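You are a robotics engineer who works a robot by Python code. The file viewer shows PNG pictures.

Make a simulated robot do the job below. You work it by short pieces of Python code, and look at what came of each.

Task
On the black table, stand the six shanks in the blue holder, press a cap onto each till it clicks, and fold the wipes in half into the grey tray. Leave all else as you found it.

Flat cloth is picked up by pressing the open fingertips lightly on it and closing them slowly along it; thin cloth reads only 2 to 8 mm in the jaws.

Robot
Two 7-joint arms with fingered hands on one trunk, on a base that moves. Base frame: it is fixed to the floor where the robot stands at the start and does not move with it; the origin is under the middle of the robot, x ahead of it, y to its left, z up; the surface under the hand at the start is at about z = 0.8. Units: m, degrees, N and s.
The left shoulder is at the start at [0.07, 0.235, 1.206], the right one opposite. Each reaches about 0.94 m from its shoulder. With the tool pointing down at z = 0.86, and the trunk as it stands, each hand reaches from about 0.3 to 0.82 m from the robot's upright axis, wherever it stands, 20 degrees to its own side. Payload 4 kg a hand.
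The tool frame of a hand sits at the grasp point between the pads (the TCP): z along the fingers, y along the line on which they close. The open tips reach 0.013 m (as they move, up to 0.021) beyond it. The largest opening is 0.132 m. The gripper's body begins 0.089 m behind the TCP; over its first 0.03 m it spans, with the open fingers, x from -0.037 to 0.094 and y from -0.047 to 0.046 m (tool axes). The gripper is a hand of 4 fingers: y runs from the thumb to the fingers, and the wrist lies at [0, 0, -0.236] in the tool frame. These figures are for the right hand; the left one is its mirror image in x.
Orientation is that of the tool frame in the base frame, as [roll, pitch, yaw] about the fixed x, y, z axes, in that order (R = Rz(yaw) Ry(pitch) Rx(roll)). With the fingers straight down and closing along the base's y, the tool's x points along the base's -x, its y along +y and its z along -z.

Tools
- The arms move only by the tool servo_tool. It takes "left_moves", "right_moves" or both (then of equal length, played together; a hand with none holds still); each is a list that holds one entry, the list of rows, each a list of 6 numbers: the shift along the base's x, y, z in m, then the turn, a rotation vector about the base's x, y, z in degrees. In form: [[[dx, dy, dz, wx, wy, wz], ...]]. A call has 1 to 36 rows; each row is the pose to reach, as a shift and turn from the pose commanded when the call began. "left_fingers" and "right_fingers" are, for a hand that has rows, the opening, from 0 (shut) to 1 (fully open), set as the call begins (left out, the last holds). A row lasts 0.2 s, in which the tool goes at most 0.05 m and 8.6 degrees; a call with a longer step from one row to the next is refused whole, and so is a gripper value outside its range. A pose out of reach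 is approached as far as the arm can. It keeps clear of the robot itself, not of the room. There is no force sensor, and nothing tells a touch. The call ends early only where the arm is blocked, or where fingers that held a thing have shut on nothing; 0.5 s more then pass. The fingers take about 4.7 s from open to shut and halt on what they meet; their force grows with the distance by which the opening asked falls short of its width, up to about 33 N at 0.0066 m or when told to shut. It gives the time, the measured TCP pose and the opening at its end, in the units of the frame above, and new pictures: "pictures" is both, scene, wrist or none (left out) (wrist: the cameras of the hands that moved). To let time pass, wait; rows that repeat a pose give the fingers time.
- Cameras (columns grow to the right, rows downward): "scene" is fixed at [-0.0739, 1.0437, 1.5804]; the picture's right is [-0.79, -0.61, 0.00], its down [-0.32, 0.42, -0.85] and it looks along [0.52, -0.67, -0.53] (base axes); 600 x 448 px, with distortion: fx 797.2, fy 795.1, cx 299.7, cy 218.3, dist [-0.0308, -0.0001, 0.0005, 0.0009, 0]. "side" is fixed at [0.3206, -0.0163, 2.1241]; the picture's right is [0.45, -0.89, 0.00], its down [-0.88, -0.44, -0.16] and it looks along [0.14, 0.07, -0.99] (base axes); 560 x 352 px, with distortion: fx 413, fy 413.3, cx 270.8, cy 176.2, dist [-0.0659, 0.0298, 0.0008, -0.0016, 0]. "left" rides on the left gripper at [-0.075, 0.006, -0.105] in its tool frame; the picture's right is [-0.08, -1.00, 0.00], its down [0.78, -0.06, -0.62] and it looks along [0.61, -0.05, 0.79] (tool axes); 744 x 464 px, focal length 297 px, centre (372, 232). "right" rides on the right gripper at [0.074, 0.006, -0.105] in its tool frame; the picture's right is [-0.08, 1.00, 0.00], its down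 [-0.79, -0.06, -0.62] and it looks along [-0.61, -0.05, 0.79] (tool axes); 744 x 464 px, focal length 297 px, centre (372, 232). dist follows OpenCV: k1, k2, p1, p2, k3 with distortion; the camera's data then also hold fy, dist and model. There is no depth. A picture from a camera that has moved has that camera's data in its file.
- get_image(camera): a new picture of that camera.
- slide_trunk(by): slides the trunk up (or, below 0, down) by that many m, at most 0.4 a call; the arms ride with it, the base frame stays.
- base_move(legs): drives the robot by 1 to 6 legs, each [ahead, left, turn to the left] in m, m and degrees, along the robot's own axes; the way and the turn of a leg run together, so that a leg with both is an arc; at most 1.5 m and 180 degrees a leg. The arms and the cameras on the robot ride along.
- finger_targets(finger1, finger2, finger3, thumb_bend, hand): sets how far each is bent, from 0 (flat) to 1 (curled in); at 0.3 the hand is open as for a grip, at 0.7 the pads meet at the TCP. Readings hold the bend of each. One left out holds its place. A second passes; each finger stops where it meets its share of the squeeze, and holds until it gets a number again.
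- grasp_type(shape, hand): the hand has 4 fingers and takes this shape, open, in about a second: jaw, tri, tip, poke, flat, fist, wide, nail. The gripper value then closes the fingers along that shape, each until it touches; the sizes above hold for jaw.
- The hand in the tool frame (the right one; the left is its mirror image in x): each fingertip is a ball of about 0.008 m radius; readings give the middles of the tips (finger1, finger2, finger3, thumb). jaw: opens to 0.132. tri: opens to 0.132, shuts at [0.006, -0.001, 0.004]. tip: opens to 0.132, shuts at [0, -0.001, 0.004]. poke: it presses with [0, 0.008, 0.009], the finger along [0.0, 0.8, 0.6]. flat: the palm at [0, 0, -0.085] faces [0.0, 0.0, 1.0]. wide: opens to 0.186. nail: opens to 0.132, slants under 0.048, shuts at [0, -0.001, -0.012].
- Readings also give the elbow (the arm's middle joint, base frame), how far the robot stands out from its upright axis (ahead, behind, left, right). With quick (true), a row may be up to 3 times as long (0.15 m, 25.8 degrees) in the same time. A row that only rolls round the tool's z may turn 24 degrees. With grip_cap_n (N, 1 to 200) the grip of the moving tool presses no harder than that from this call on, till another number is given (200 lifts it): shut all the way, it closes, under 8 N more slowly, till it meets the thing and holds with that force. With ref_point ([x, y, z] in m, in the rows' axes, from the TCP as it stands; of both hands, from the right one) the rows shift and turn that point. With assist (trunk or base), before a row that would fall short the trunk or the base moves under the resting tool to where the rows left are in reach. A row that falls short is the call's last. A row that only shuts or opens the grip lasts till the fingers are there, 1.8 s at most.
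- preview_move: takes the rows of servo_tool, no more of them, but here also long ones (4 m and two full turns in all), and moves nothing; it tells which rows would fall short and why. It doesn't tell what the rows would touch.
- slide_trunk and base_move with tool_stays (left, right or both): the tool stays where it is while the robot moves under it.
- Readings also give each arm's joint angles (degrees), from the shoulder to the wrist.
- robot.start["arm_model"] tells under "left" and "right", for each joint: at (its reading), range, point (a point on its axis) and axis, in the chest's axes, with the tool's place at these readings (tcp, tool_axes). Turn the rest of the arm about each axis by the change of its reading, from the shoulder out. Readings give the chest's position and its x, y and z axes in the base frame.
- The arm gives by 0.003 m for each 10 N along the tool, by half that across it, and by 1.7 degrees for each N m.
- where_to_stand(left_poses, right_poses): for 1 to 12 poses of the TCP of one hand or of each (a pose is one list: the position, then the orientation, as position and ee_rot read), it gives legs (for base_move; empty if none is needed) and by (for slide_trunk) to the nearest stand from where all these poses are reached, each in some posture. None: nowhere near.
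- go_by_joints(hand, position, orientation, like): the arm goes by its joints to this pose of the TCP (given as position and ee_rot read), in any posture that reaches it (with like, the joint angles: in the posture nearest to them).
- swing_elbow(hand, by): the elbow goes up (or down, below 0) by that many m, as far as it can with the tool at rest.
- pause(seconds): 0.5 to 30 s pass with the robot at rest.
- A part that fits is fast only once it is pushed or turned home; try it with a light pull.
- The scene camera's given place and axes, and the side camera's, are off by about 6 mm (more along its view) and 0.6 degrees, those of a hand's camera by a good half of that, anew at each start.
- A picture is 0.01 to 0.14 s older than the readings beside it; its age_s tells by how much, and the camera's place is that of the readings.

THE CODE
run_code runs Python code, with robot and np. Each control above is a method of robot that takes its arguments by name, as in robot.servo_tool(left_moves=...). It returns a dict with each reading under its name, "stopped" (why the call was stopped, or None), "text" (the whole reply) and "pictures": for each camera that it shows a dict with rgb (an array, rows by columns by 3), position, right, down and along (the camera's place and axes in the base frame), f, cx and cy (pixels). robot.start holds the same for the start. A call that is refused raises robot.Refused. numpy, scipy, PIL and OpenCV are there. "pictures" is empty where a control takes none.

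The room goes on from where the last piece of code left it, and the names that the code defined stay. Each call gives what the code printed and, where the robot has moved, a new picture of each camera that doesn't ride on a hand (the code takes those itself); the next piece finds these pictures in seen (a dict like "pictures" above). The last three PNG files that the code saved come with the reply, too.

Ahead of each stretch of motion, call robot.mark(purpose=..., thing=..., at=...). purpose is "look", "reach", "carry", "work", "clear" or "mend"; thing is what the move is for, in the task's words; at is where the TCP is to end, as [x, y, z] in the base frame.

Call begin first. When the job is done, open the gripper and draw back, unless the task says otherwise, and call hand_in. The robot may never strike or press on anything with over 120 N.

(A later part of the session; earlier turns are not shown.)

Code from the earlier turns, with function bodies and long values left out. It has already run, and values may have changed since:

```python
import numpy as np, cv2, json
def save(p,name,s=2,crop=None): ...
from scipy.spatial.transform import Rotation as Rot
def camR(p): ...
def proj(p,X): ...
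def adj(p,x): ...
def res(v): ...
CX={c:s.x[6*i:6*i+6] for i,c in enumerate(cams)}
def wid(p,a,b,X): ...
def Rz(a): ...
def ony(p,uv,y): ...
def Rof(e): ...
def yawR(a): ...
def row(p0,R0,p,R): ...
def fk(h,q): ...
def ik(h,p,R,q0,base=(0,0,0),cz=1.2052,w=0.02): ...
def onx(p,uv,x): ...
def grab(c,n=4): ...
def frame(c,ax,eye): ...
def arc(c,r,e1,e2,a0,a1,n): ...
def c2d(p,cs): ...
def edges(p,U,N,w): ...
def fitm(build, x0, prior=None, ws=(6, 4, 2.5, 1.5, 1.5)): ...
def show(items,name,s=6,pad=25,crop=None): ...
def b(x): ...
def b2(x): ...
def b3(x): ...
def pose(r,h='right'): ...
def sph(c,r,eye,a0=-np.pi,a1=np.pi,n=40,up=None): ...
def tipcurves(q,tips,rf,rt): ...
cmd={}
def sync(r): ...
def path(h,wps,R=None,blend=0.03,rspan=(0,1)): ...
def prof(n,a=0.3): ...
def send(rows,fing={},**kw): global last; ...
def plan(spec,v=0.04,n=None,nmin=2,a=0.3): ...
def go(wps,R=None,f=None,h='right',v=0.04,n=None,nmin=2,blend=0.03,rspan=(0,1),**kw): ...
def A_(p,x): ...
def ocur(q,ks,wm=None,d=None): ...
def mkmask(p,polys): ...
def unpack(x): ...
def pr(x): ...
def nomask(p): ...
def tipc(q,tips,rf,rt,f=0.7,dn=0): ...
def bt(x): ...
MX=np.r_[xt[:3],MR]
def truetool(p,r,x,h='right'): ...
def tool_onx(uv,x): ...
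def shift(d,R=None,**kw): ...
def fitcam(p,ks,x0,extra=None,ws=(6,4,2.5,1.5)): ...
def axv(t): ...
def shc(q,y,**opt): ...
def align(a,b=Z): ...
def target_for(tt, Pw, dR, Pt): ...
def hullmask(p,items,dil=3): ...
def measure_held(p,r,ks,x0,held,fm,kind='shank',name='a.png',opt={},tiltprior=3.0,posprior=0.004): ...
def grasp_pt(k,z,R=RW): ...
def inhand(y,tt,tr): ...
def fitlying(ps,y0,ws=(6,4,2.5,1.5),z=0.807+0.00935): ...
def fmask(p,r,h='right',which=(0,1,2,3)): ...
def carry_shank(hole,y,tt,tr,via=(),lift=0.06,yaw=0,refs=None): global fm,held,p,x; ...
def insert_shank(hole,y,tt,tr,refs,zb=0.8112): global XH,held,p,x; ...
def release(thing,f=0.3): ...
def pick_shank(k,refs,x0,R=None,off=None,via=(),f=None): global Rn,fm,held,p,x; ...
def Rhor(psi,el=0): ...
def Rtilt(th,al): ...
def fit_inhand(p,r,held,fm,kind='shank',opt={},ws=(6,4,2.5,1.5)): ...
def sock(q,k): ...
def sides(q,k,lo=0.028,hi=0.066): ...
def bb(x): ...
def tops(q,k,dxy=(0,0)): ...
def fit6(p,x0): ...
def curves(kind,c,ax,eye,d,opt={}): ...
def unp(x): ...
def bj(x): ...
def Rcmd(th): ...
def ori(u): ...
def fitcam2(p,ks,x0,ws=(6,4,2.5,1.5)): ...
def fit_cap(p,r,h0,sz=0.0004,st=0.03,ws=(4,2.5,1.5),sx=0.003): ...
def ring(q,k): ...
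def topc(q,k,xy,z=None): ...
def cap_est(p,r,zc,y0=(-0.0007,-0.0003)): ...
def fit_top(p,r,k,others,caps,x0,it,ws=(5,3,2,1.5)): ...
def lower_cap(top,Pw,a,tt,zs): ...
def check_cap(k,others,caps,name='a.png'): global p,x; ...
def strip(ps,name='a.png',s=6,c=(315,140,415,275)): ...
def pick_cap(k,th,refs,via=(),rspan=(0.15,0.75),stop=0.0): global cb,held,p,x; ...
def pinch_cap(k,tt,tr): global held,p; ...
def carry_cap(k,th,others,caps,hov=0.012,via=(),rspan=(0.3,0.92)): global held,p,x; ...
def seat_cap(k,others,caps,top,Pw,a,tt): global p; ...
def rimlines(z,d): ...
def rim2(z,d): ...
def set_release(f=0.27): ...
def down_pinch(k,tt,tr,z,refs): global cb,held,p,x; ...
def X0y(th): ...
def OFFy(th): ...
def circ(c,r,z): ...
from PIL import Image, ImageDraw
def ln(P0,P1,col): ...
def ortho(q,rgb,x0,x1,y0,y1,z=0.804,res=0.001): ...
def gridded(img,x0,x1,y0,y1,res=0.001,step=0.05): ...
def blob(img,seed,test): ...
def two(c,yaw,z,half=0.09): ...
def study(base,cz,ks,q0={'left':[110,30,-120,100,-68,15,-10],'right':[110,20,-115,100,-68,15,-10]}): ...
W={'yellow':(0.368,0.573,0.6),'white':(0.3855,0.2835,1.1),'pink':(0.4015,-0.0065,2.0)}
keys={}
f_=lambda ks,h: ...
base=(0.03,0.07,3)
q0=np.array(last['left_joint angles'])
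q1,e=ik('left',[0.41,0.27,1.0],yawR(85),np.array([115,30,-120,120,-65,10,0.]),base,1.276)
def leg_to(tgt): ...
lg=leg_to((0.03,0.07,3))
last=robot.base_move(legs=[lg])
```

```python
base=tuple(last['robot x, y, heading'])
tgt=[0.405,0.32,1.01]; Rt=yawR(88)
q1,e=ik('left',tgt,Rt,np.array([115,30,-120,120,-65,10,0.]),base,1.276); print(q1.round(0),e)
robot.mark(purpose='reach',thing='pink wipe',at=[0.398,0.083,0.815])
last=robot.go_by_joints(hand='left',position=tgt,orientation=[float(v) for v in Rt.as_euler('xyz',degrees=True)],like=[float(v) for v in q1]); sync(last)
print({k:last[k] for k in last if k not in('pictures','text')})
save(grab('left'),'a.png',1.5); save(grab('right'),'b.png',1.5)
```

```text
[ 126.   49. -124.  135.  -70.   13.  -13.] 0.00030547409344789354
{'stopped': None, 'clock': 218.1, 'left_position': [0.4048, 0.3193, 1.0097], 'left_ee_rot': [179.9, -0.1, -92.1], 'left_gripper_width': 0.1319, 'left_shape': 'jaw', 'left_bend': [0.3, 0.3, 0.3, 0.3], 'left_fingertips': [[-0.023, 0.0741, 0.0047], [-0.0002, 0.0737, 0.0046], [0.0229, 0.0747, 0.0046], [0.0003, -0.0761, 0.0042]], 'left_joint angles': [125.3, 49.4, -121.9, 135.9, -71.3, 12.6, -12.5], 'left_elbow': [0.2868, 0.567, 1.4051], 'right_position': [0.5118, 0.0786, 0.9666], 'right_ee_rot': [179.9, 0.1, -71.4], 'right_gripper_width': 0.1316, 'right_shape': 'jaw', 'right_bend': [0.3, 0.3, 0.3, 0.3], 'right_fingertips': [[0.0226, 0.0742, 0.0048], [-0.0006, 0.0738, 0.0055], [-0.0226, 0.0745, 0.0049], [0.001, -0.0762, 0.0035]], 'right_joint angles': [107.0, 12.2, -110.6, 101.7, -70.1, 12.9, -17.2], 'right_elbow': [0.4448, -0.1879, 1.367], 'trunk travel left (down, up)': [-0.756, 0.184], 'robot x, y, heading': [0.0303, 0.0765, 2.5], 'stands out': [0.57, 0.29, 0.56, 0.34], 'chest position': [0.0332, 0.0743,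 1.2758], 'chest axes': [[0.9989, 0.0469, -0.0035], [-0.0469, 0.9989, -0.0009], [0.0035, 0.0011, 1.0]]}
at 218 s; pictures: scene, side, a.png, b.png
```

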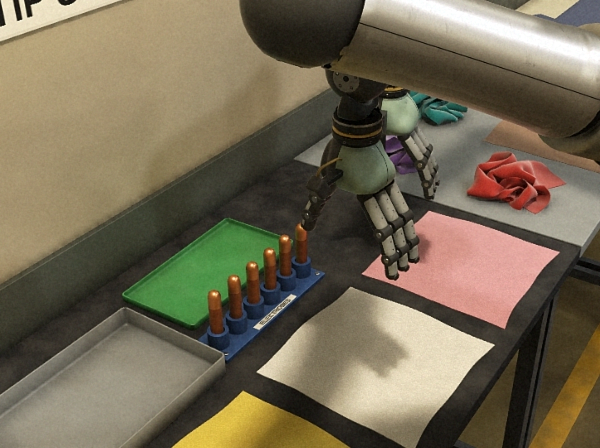

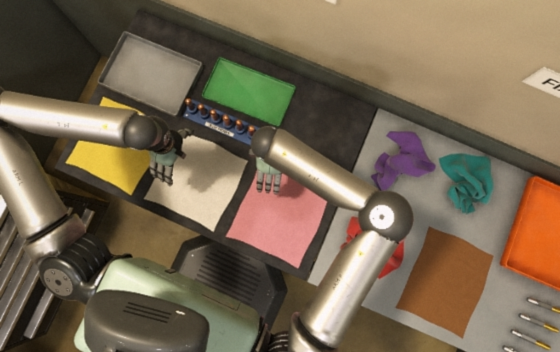

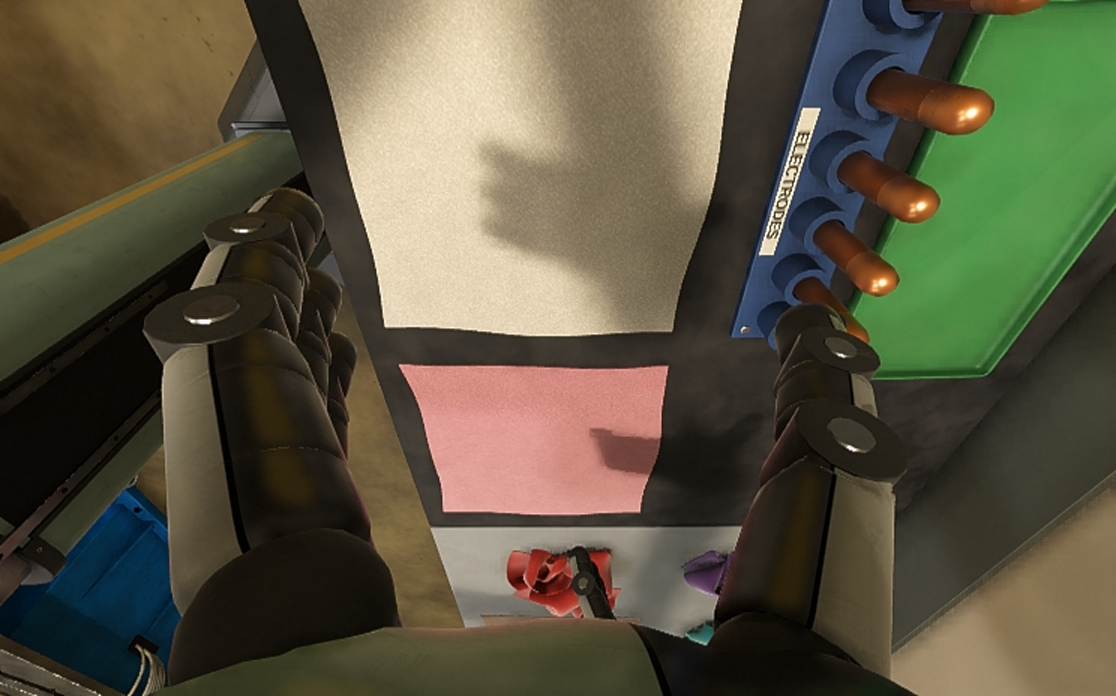

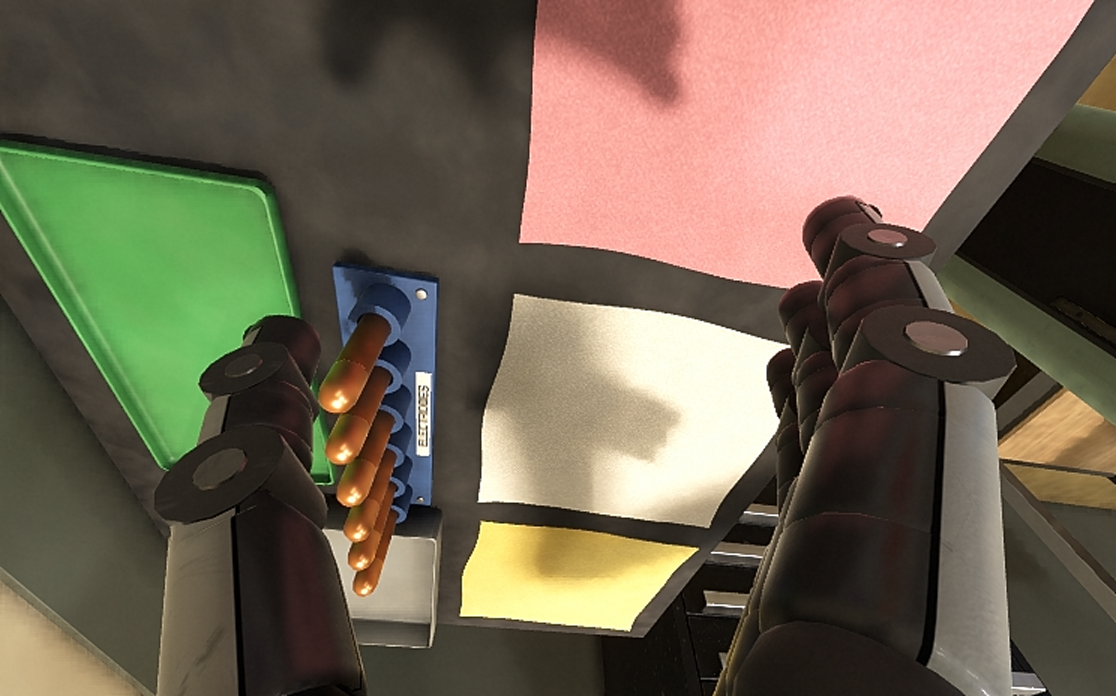

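```python
pl=grab('left'); pr=grab('right'); rl=last
def tipsw(r,h):
    tp,tR=pose(r,h); return tp+tR.apply(np.array(r[h+'_fingertips']))
def tipover(p,q,r,h,s=6,hw=45,rad=(0.008,0.008,0.008,0.009),which=(0,3)):
    out=[]
    T=tipsw(r,h); uv=proj(q,T)
    for i in which:
        c=(int(uv[i,0])-hw,int(uv[i,1])-hw,int(uv[i,0])+hw,int(uv[i,1])+hw)
        g=(255*(p['rgb']/255.)**0.6).astype(np.uint8)
        im=Image.fromarray(g).crop(c).resize((2*hw*s,2*hw*s),Image.BICUBIC); d=ImageDraw.Draw(im)
        v=T[i]-q['position']; L=np.linalg.norm(v); v/=L; e1=np.cross(v,[0,0,1]); e1/=np.linalg.norm(e1); e2=np.cross(v,e1)
        t=np.linspace(0,2*np.pi,60)[:,None]; u=(proj(q,T[i]+rad[i]*(np.cos(t)*e1+np.sin(t)*e2))+0.5-np.array(c[:2]))*s
        for a_ in u: d.ellipse([a_[0]-1,a_[1]-1,a_[0]+1,a_[1]+1],fill='lime')
        out.append(np.array(im))
    return np.hstack(out)
Image.fromarray(np.vstack([tipover(pl,pl,rl,'left'),tipover(pr,adj(pr,MX),rl,'right')])).save('a.png')
print(MX,CX['left'],CX['right'])
B2=(0.2,0.7,-0.2,0.45)
gridded(ortho(pl,pl['rgb'],*B2),*B2).save('b.png'); gridded(ortho(adj(pr,MX),pr['rgb'],*B2),*B2).save('c.png')
```

```text
[ 0.0026 -0.0027  0.0059 -0.08    0.     -0.05  ] [-0.0005  0.0043 -0.005   0.226  -0.0608  0.3198] [-0.0002 -0.0049  0.0036 -0.0505 -0.0751  0.0157]
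at 218 s; pictures: a.png, b.png, c.png
```

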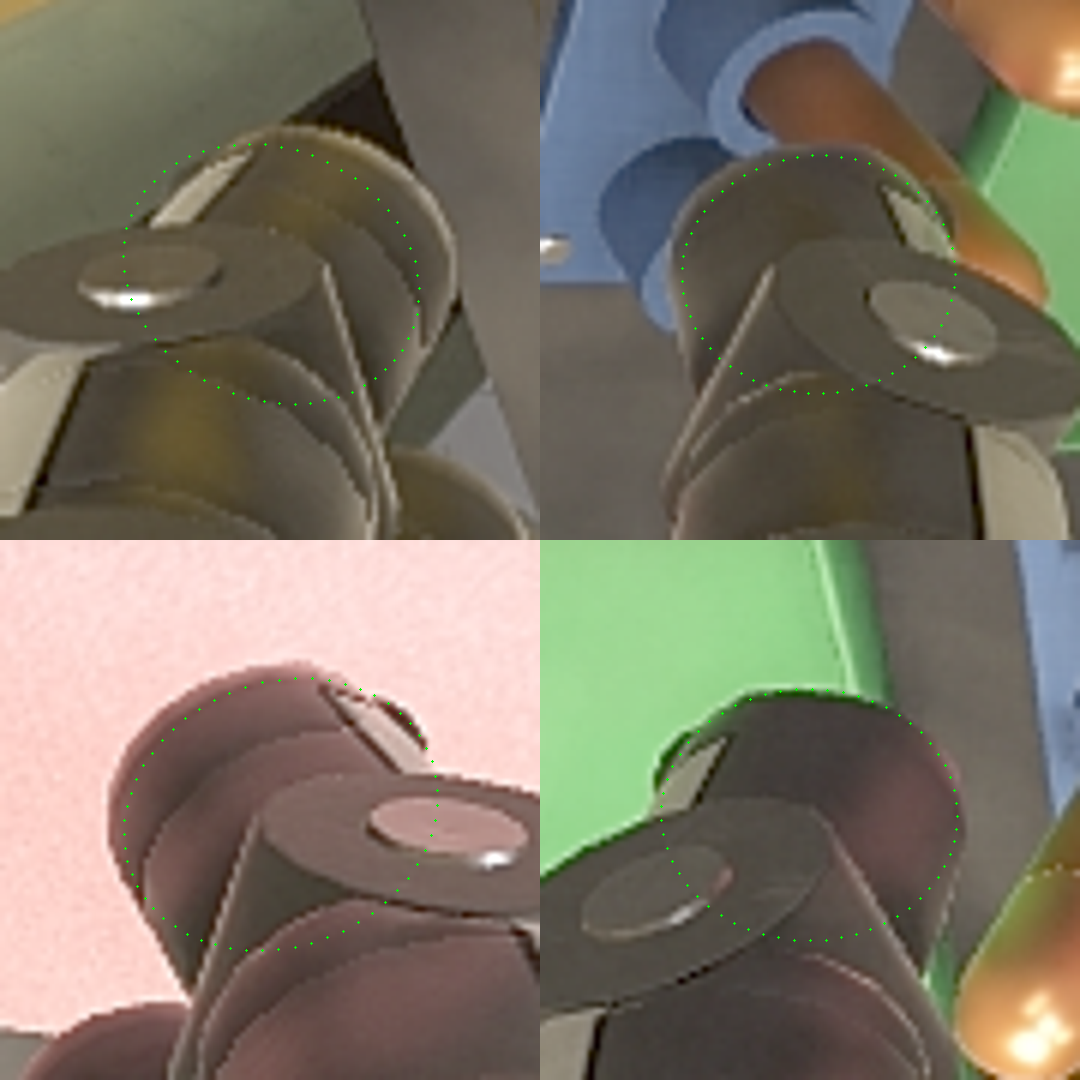

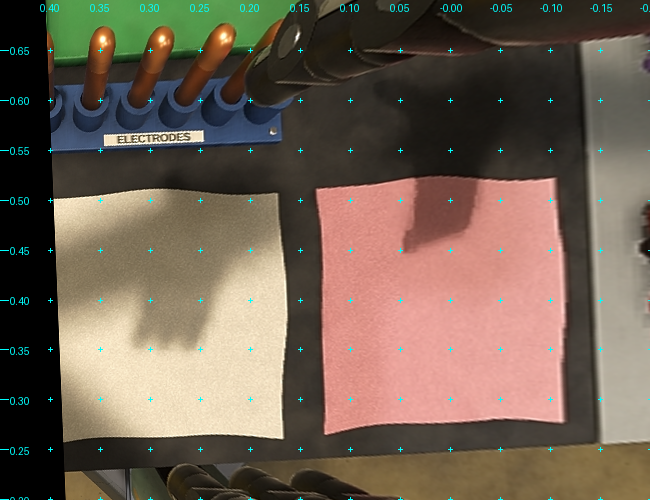

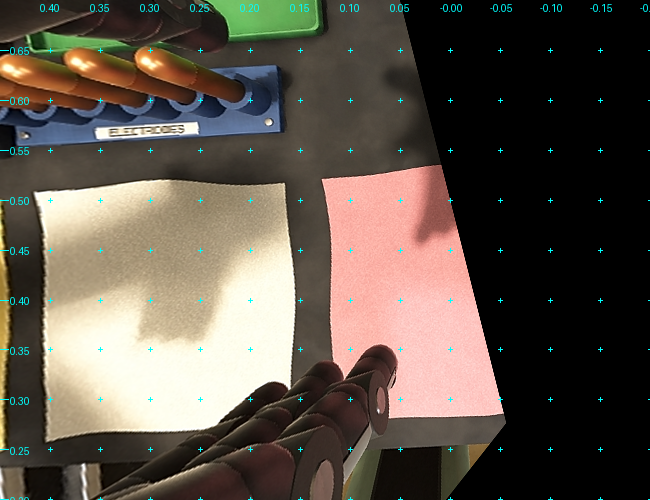

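```python
MXL=np.array([-0.0004,0.0003,-0.0019,0,0,0]); MNT={'left':MXL,'right':MX}
OFF={'left':np.array([-0.003,0.004,-0.004]),'right':np.array([0.0055,0.003,-0.002])}
HS=('left','right'); HALF=0.09
def both(c,yaw,z): 
    k=two(c,yaw,z,HALF); return {h:(k[h][0]+OFF[h],k[h][1]) for h in HS}
def spec(way,blend=0.04,rspan=(0,1)):
    ks=[both(w[:2],w[3],w[2]) for w in way]
    return {h:dict(wps=[k[h][0] for k in ks],R=ks[-1][h][1],blend=blend,rspan=rspan) for h in HS}
def prev(rows):
    r=robot.preview_move(**{h+'_moves':[[list(map(float,x)) for x in rr]] for h,rr in rows.items()}); print(r['text'][:900]); return r
w=W['pink']
rows=plan(spec([(w[0],w[1]+0.01,0.93,w[2]),(w[0],w[1],0.85,w[2])],blend=0.06,rspan=(0,0.8)),n=13)
prev(rows)
robot.mark(purpose='reach',thing='pink wipe',at=[float(v) for v in both(w,w[2],0.815)['right'][0]])
send(rows,{'left':0.42,'right':0.42},grip_cap_n=18)
pl=grab('left'); pr=grab('right')
for h in HS: print(h,last[h+'_fingertips'],last[h+'_joint angles'])
save(pl,'a.png',1.5); save(pr,'b.png',1.5)
```

```text
every row is in reach
left fingertips at the last pose, as now bent (base frame): [[0.321, 0.108, 0.841], [0.322, 0.085, 0.841], [0.322, 0.062, 0.841], [0.472, 0.091, 0.842]]
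right fingertips at the last pose, as now bent (base frame): [[0.337, -0.12, 0.843], [0.337, -0.097, 0.843], [0.334, -0.074, 0.843], [0.486, -0.091, 0.844]]
left t 221.8 pos [0.3961 0.0882 0.8462] err mm [0.7 0.8 0.2] rot [0.1 0.  0.1] w 0.0552
right t 221.8 pos [ 0.4104 -0.0942  0.848 ] err mm [ 0.3 -0.8  0. ] rot [-0.2 -0.   0. ] w 0.0549
left [[-0.023, 0.0347, 0.0054], [0.0001, 0.0348, 0.005], [0.0237, 0.0346, 0.0046], [0.0, -0.0392, 0.0042]] [98.0, 4.0, -120.8, 113.8, -59.2, -4.5, 15.8]
right [[0.0227, 0.0354, 0.005], [0.0002, 0.0348, 0.0042], [-0.0227, 0.0349, 0.0044], [-0.0007, -0.0367, 0.0045]] [95.7, 39.4, -121.8, 127.3, -64.6, -13.2, -5.6]
at 222 s; pictures: scene, side, a.png, b.png
```

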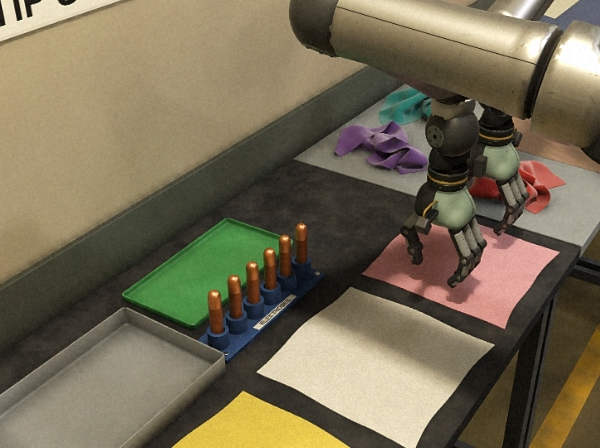

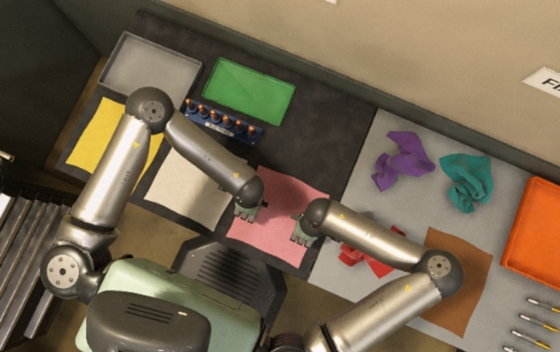

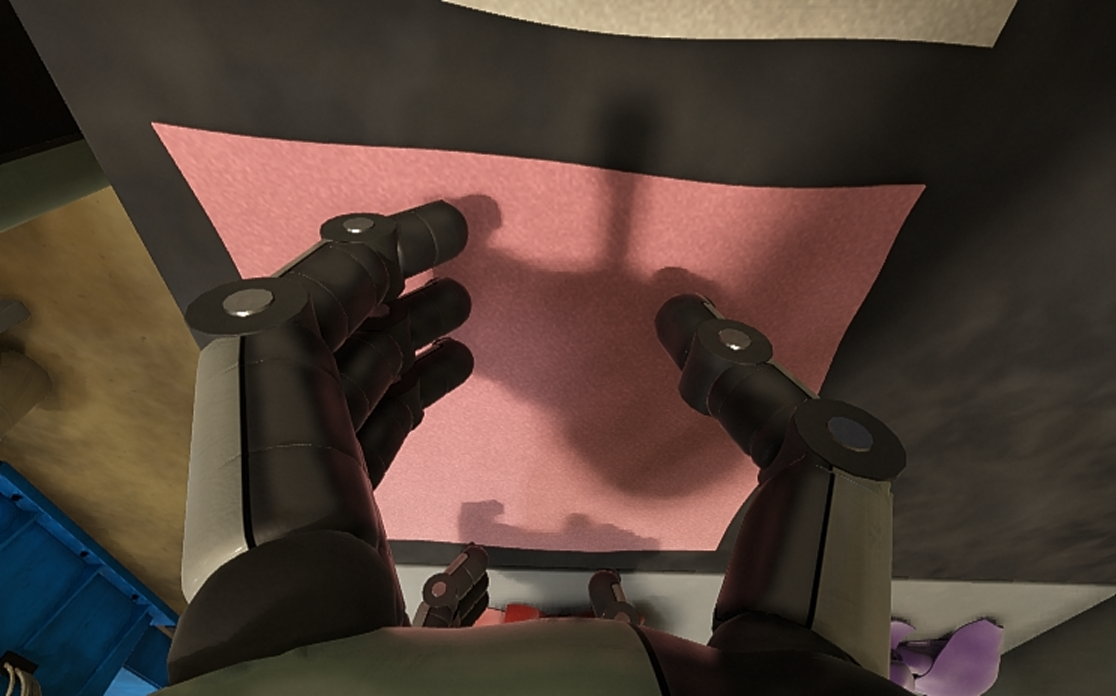

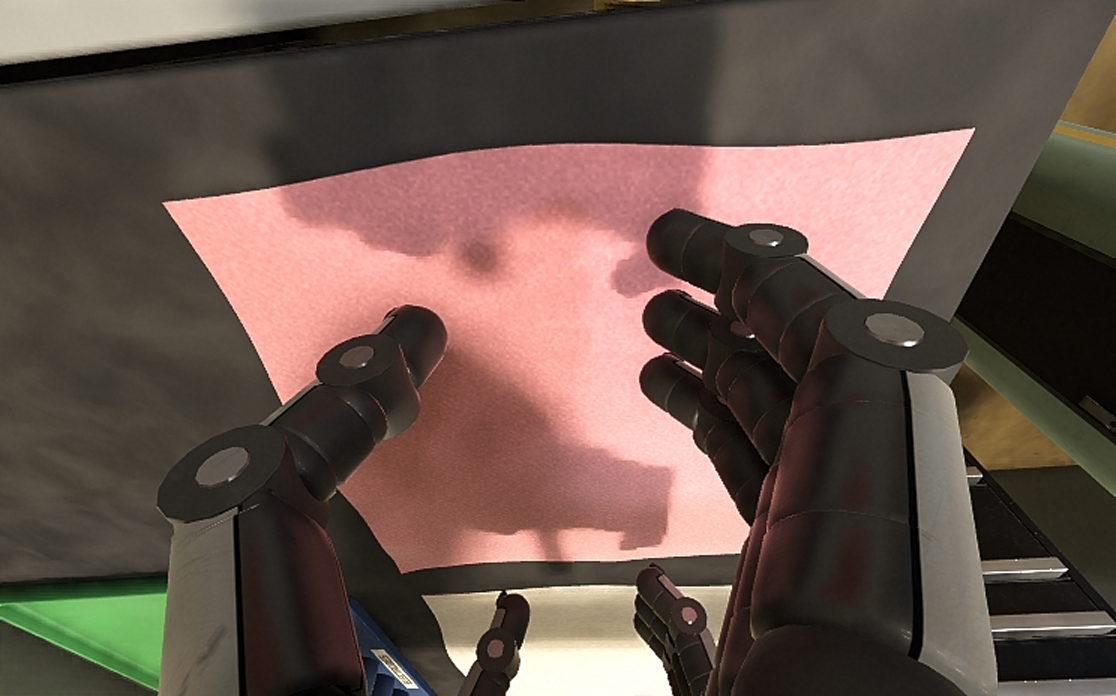

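```python
from scipy.optimize import least_squares
CN={'pink':np.array([[0.5183,0.1255,0.804],[0.5305,-0.123,0.804],[0.2785,-0.1355,0.804],[0.2642,0.116,0.804]])}
def offs(p,r,h,Pk,uv):
    qm=adj(p,MNT[h])
    f=lambda x:np.r_[(proj(adj(qm,x),Pk)-uv).ravel(),x[3:]/0.15]
    s=least_squares(f,np.zeros(6),x_scale=[1e-3]*3+[1]*3); qf=adj(qm,s.x)
    tp,tR=pose(r,h); dR=Rot.from_matrix(camR(qf).T@camR(qm)); tt=qf['position']+dR.apply(tp-qm['position'])
    print(h,'true',tt.round(4),'cmd-true',((cmd[h][0]-tt)*1e3).round(1),'rot',np.degrees(dR.as_rotvec()).round(2),'res',s.fun.round(1)); return tt
k=CN['pink']
tl=offs(pl,last,'left',k[[3,0,1]],(np.array([[151,123],[926,185],[716,551]])+0.5)/1.5-0.5)
tr_=offs(pr,last,'right',k[[1,2,0]],(np.array([[162,203],[975,128],[401,573]])+0.5)/1.5-0.5)
print(two(w,w[2],0.85,HALF))
B3=(0.24,0.56,-0.16,0.16)
def tipdraw(p,r,h,z=0.804):
    q=adj(p,MNT[h]); im=gridded(ortho(q,p['rgb'],*B3,z=z,res=0.0005),*B3,res=0.0005); d=ImageDraw.Draw(im)
    for t in tipsw(r,h):
        u,v=(B3[3]-t[1])/0.0005,(B3[1]-t[0])/0.0005; d.ellipse([u-4,v-4,u+4,v+4],outline='lime')
    return np.array(im)
Image.fromarray(np.hstack([tipdraw(pl,last,'left',0.804+(cmd['left'][0]-tl)[2]),tipdraw(pr,last,'right',0.804+(cmd['right'][0]-tr_)[2])])).save('a.png')
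```

```text
left true [0.3977 0.0866 0.852 ] cmd-true [-2.4  0.8 -6. ] rot [-0.09 -0.02  0.04] res [ 0.  -0.3 -0.6 -0.   1.1  0.7  0.6 -0.2  0.2]
right true [ 0.4057 -0.0971  0.849 ] cmd-true [ 4.4  3.7 -1. ] rot [-0.04  0.02  0.05] res [ 0.4  1.   0.3 -0.6 -1.4 -0.8 -0.3 -0.3  0.2]
{'left': (array([0.3984, 0.0834, 0.85  ]), Rotation.from_matrix(array([[ 0.0349, -0.9994, -0.    ],
                            [-0.9994, -0.0349, -0.    ],
                            [ 0.    ,  0.    , -1.    ]]))), 'right': (array([ 0.4046, -0.0964,  0.85  ]), Rotation.from_matrix(array([[ 0.0349, -0.9994, -0.    ],
                            [-0.9994, -0.0349, -0.    ],
                            [ 0.    ,  0.    , -1.    ]])))}
at 222 s; pictures: a.png
```

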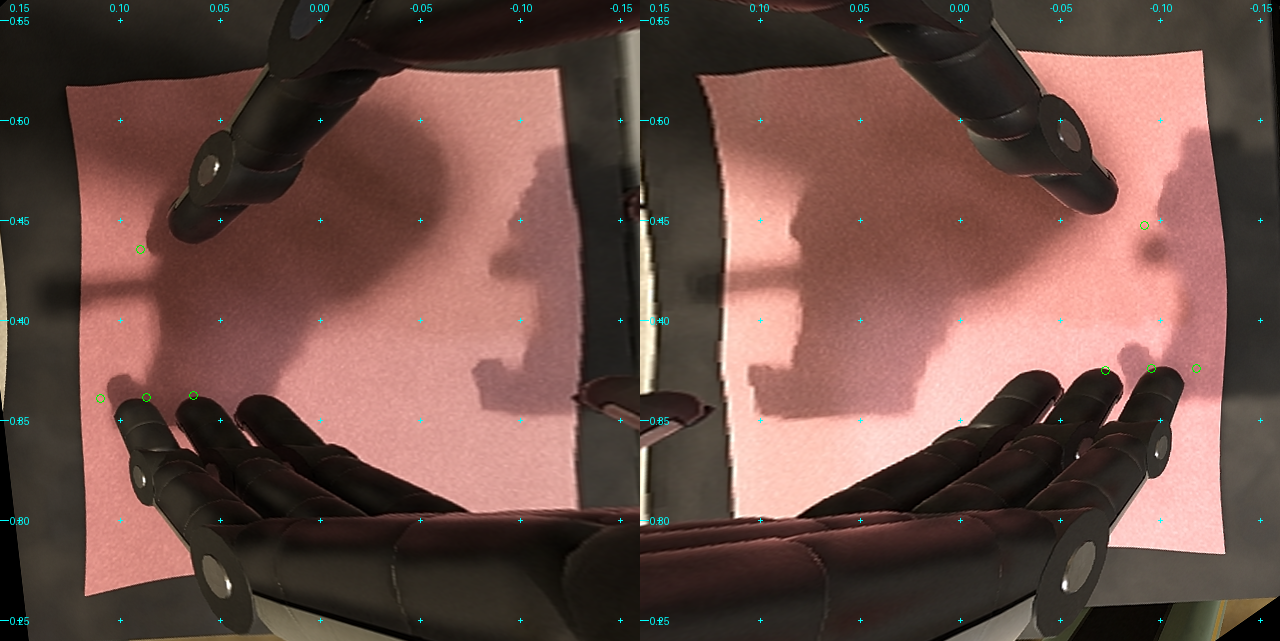

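```python
OFF={'left':np.array([-0.0024,0.0008,-0.006]),'right':np.array([0.0044,0.0037,-0.001])}
def status():
    for h in HS: print(h,np.array(last[h+'_fingertips']).round(4).tolist(),last[h+'_bend'])
dl=np.array([-0.004,-0.003,0.815-tl[2]]); dr=np.array([-0.002,0,0.815-tr_[2]])
rows={h:[np.r_[d[:2]*min(1,u*1.6),d[2]*u,0,0,0] for u in (0.2,0.5,0.75,0.92,1)] for h,d in (('left',dl),('right',dr))}
send(rows); status()
pl=grab('left'); pr=grab('right')
Image.fromarray(np.vstack([pl['rgb'],pr['rgb']])).resize((1116,1392)).save('a.png')
```

```text
left t 223.0 pos [0.3915 0.0852 0.8134] err mm [0.1 0.8 4.4] rot [0.2 0.2 0. ] w 0.0552
right t 223.0 pos [ 0.4075 -0.0939  0.8163] err mm [-0.6 -0.5  2.3] rot [-0.3 -0.   0.1] w 0.0549
left [[-0.023, 0.0347, 0.0054], [0.0001, 0.0348, 0.005], [0.0237, 0.0346, 0.0046], [0.0, -0.0392, 0.0042]] [0.54, 0.54, 0.54, 0.53]
right [[0.0227, 0.0354, 0.005], [0.0002, 0.0348, 0.0042], [-0.0227, 0.0349, 0.0044], [-0.0007, -0.0367, 0.0045]] [0.54, 0.54, 0.54, 0.53]
at 223 s; pictures: scene, side, a.png
```

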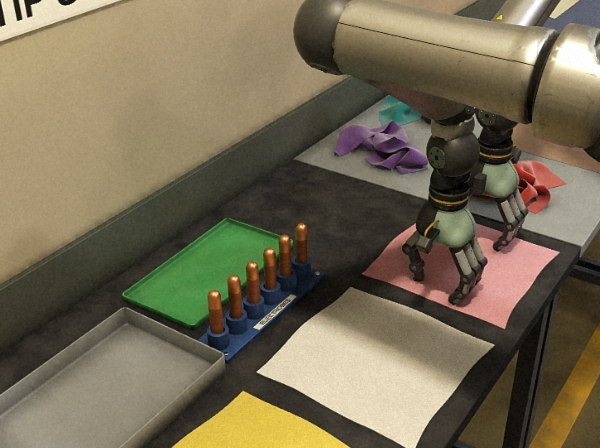

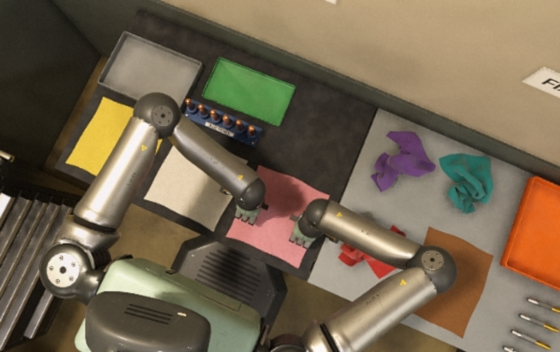

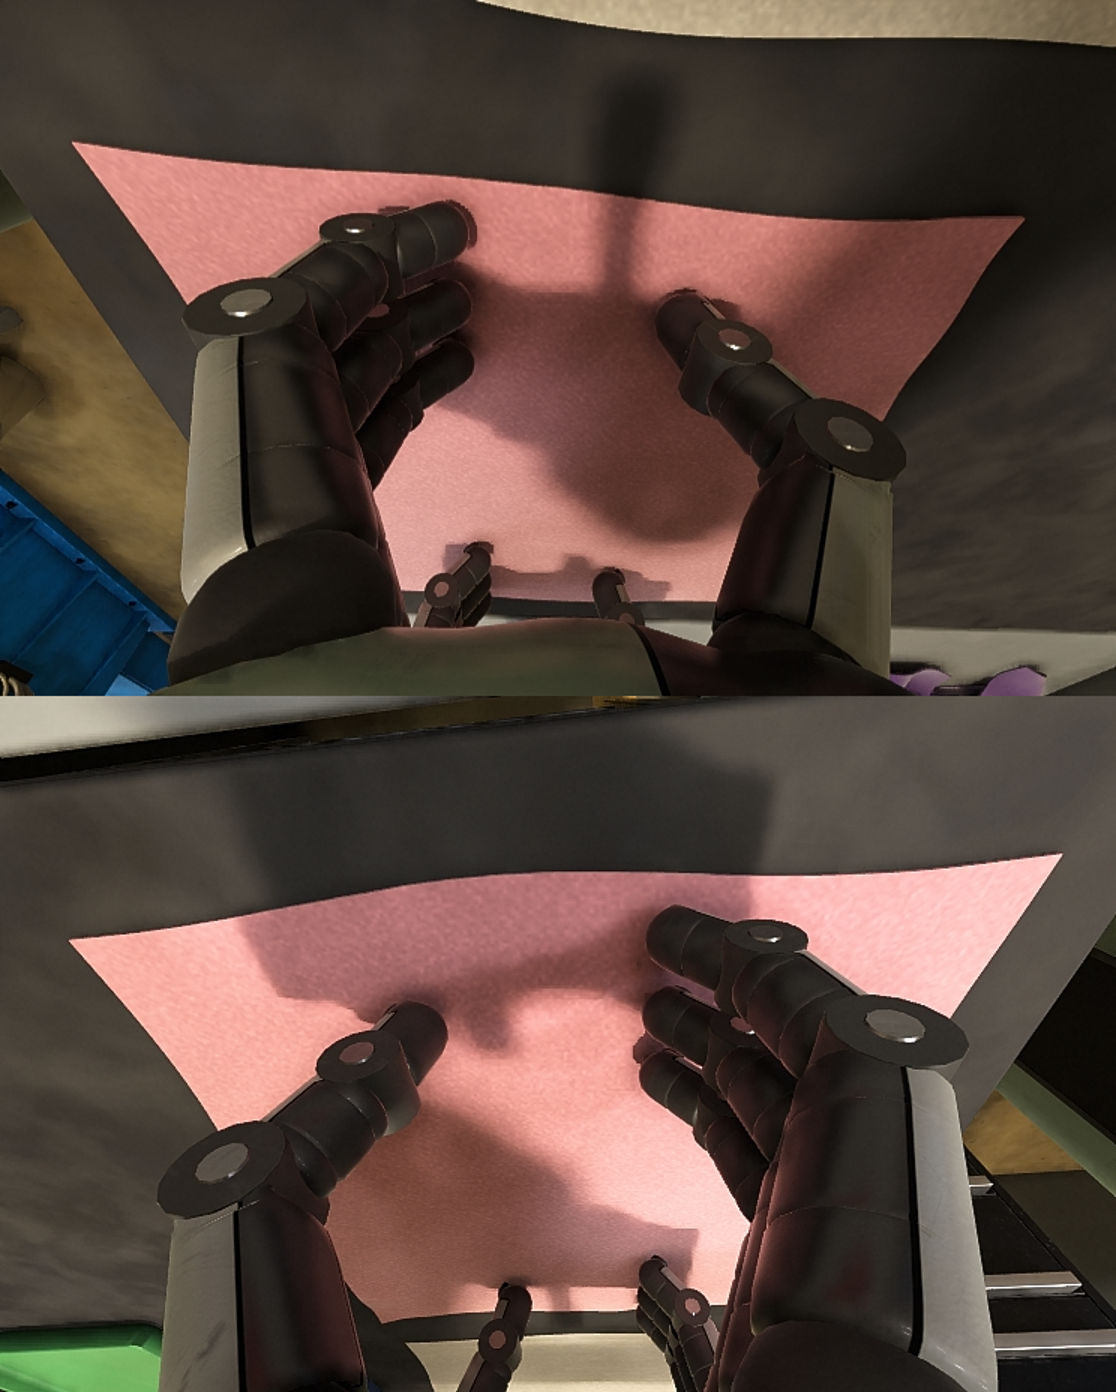

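```python
robot.mark(purpose='work',thing='pink wipe',at=[float(v) for v in cmd['right'][0]])
send({'left':[[0,0,0.0022,0,0,0]]*11,'right':[[0,0,0.0002,0,0,0]]*11},{'left':0,'right':0},grip_cap_n=18); status()
def hands(name='a.png'):
    global pl,pr
    pl=grab('left'); pr=grab('right')
    Image.fromarray(np.vstack([pl['rgb'],pr['rgb']])).resize((1116,1392),Image.BICUBIC).save(name)
hands()
```

```text
left t 225.7 pos [0.3922 0.0852 0.8142] err mm [0.8 0.8 3. ] rot [-0.  0.  0.] w 0.0165
right t 225.7 pos [ 0.4064 -0.0934  0.8172] err mm [-1.7  0.   3. ] rot [-0.1  0.1  0.1] w 0.0249
left [[-0.0223, 0.0287, 0.0053], [-0.0003, 0.0048, 0.0064], [0.0237, 0.0303, 0.0061], [-0.0001, -0.0149, 0.0045]] [0.58, 0.71, 0.56, 0.68]
right [[0.0238, 0.0214, 0.0048], [-0.0005, 0.0191, 0.0066], [-0.0224, 0.0061, 0.0061], [0.0005, -0.0295, 0.0039]] [0.62, 0.63, 0.7, 0.59]
at 226 s; pictures: scene, side, a.png
```

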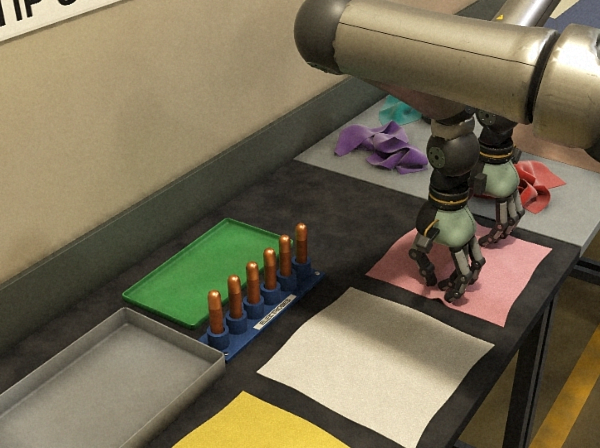

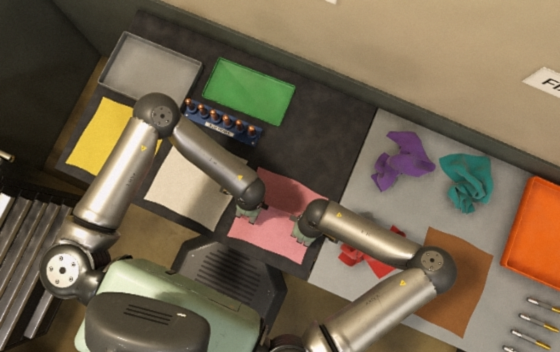

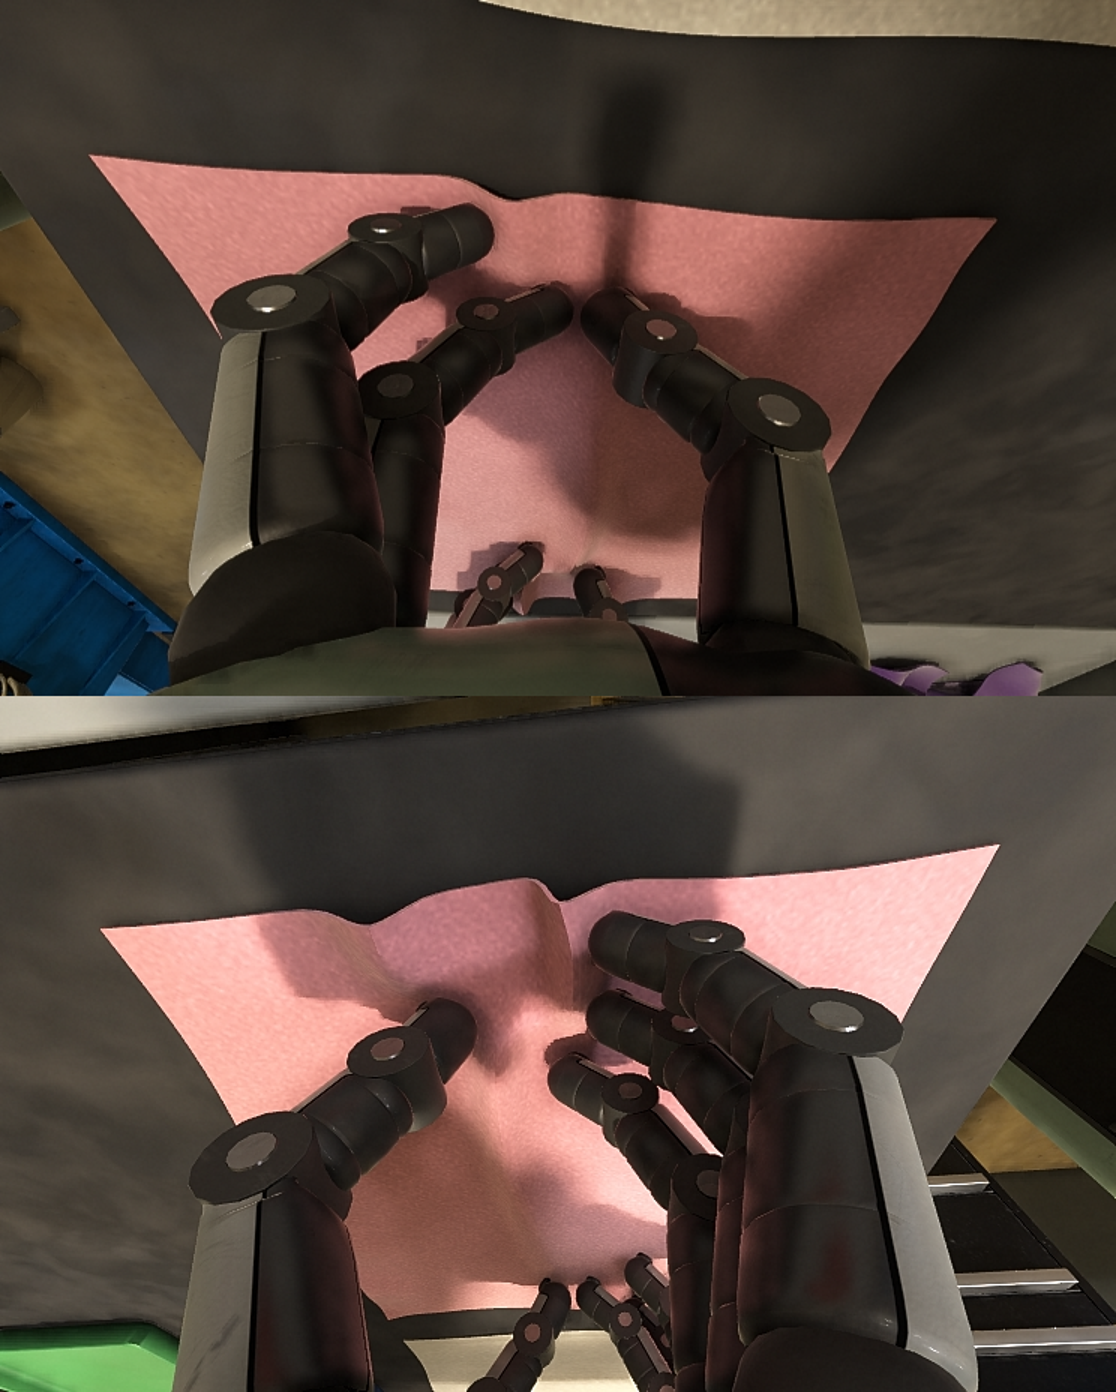

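```python
r_=robot.get_image(camera='left'); print({k:r_[k] for k in r_ if k not in('pictures','text')}); print(last['text'][:1500])
hands('c.png')
save(pr,'a.png',4,(200,90,520,290)); save(pl,'b.png',4,(220,90,540,290))
Image.fromarray(np.hstack([tipdraw(pl,last,'left',0.798),tipdraw(pr,last,'right',0.803)])).save('c.png')
```

```text
{'stopped': None, 'taken': ''}
clock: 225.7
left_position: [0.3922, 0.0852, 0.8142]
left_ee_rot: [180.0, 0.0, -88.0]
left_gripper_width: 0.0165
left_shape: jaw
left_bend: [0.58, 0.71, 0.56, 0.68]
left_fingertips: [[-0.0223, 0.0287, 0.0053], [-0.0003, 0.0048, 0.0064], [0.0237, 0.0303, 0.0061], [-0.0001, -0.0149, 0.0045]]
left_joint angles: [93.8, 2.5, -123.4, 110.4, -57.3, -7.5, 13.9]
left_elbow: [0.4362, 0.3171, 1.284]
right_position: [0.4064, -0.0934, 0.8172]
right_ee_rot: [179.9, -0.1, -87.9]
right_gripper_width: 0.0249
right_shape: jaw
right_bend: [0.62, 0.63, 0.7, 0.59]
right_fingertips: [[0.0238, 0.0214, 0.0048], [-0.0005, 0.0191, 0.0066], [-0.0224, 0.0061, 0.0061], [0.0005, -0.0295, 0.0039]]
right_joint angles: [91.8, 38.1, -124.0, 123.9, -61.2, -16.5, -8.3]
right_elbow: [0.4079, -0.3391, 1.2689]
left joints allow a turn about the tool's z of: [200.0, -160.0]
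right joints allow a turn about the tool's z of: [180.0, -170.0]
trunk travel left (down, up): [-0.756, 0.184]
robot x, y, heading: [0.0303, 0.0765, 2.5]
stands out: [0.48, 0.29, 0.31, 0.51]
chest position: [0.0318, 0.0722, 1.2772]
chest axes: [[0.9989, 0.0468, -0.0023], [-0.0468, 0.9989, 0.0007], [0.0023, -0.0006, 1.0]]
at 226 s; pictures: a.png, b.png, c.png
```

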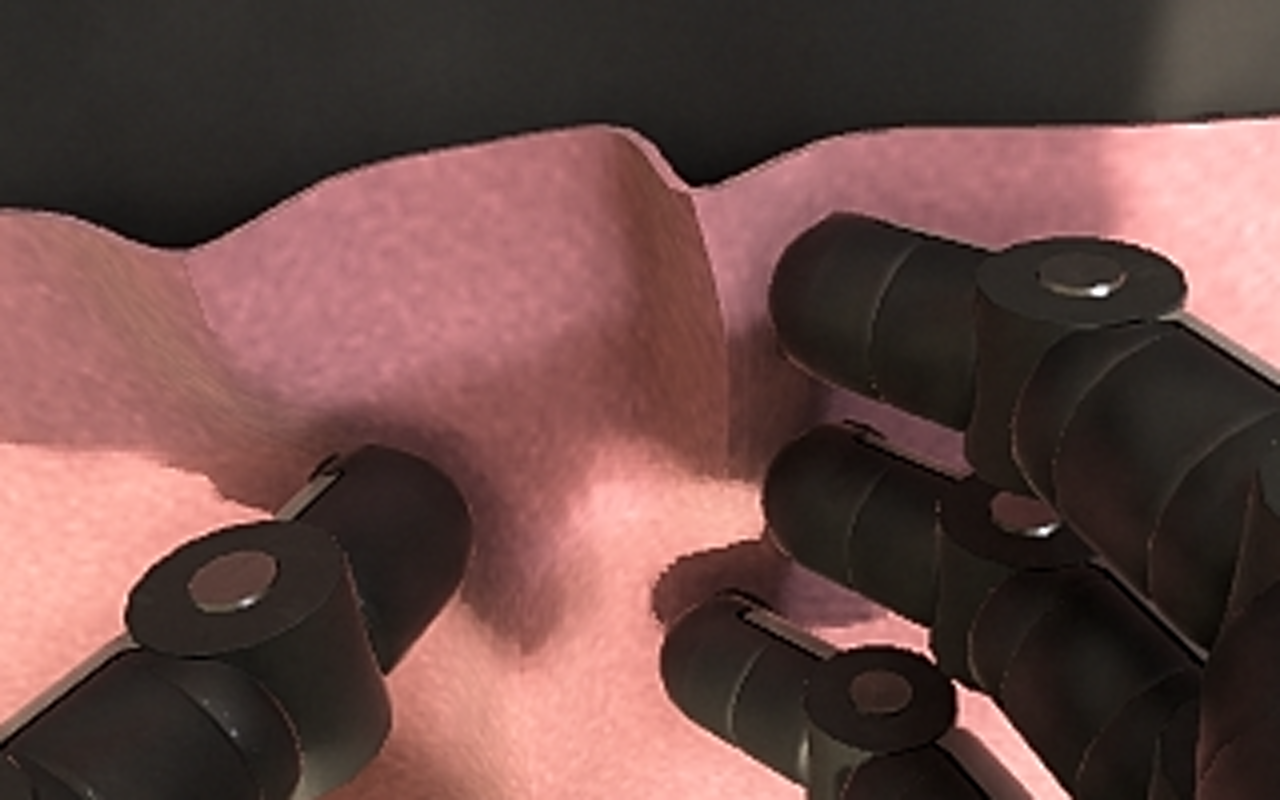

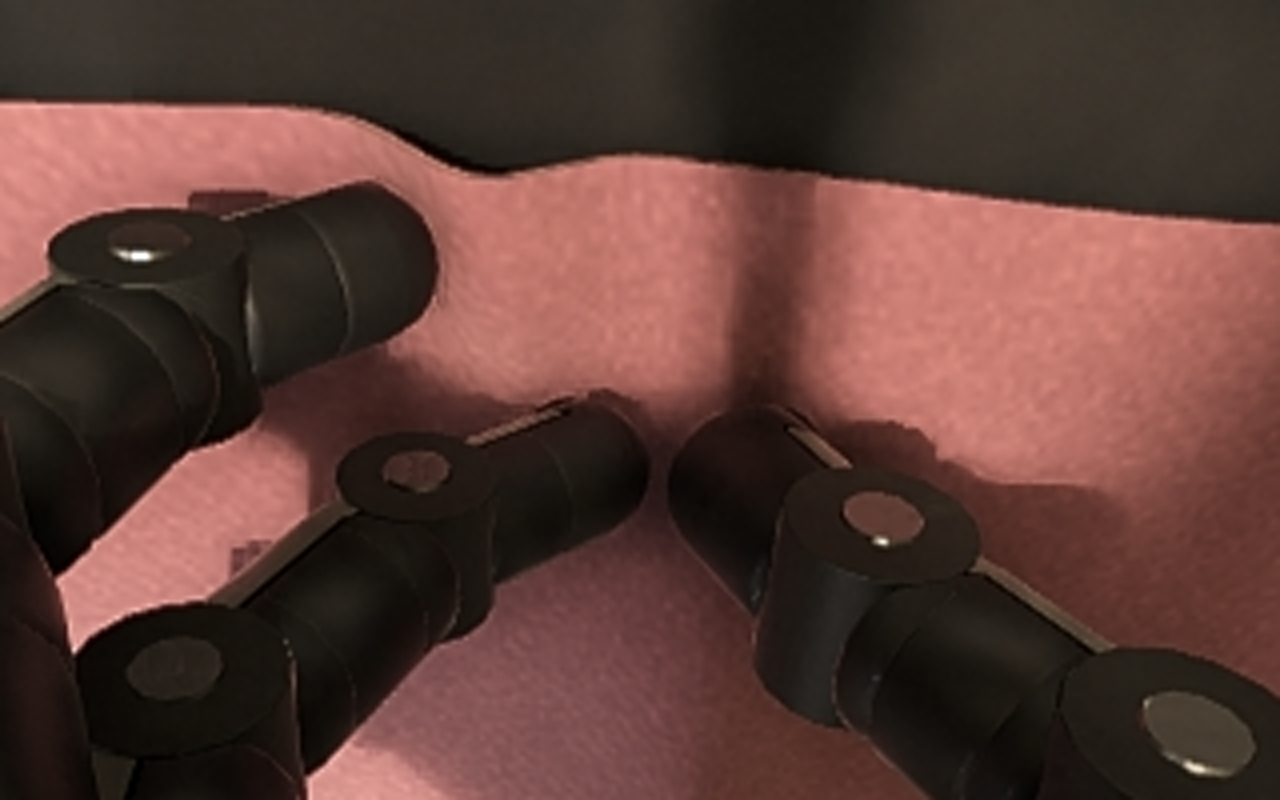

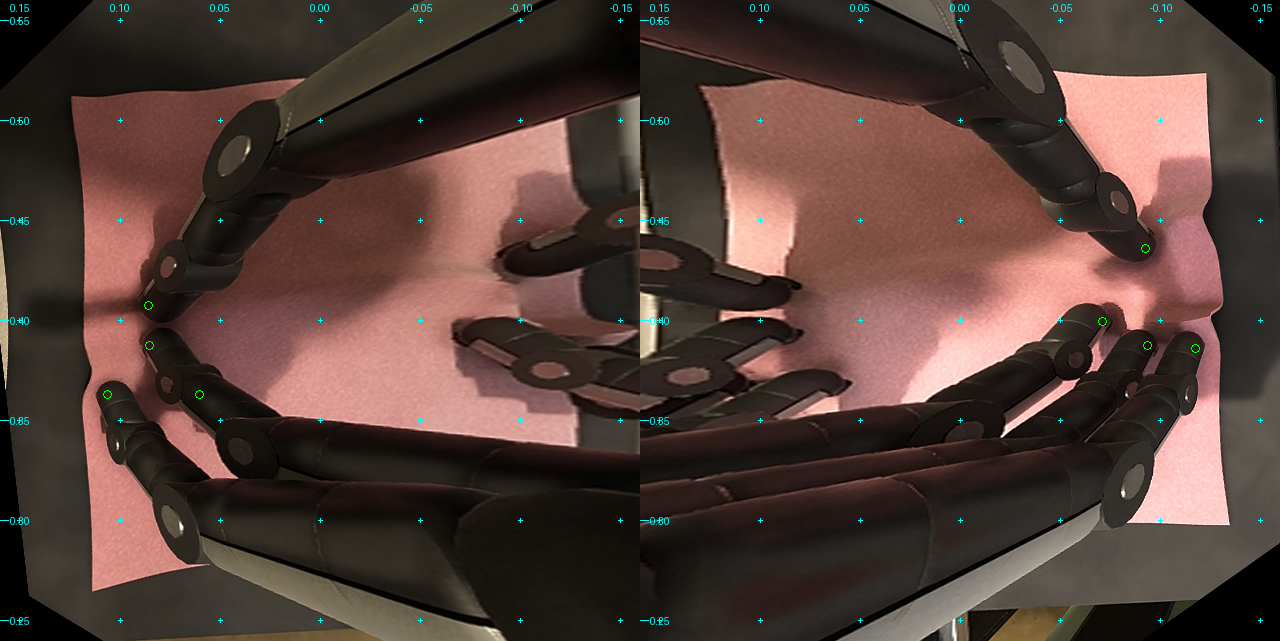

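```python
robot.mark(purpose='mend',thing='pink wipe',at=[float(v) for v in cmd['right'][0]])
send({'left':[[0,0,0.007,0,0,0]]+[[0,0,0.011,0,0,0]]*7,'right':[[0,0,0.0015,0,0,0]]*8},{'left':0.45,'right':0},grip_cap_n=200); status()
hands()
```

```text
left t 227.4 pos [0.3916 0.0851 0.8232] err mm [0.2 0.7 1. ] rot [0.1 0.  0.1] w 0.0594
right t 227.4 pos [ 0.408  -0.0931  0.8168] err mm [-0.1  0.3  1.1] rot [-0.2 -0.   0. ] w 0.0036
left [[-0.0227, 0.0364, 0.0056], [-0.0001, 0.0383, 0.0061], [0.0228, 0.037, 0.0051], [-0.0002, -0.0401, 0.0044]] [0.52, 0.52, 0.52, 0.51]
right [[0.0227, -0.0016, 0.0006], [0.0006, 0.0133, 0.006], [-0.0236, -0.0162, -0.0035], [-0.0003, -0.0021, -0.0024]] [0.75, 0.67, 0.8, 0.7]
at 227 s; pictures: scene, side, a.png
```

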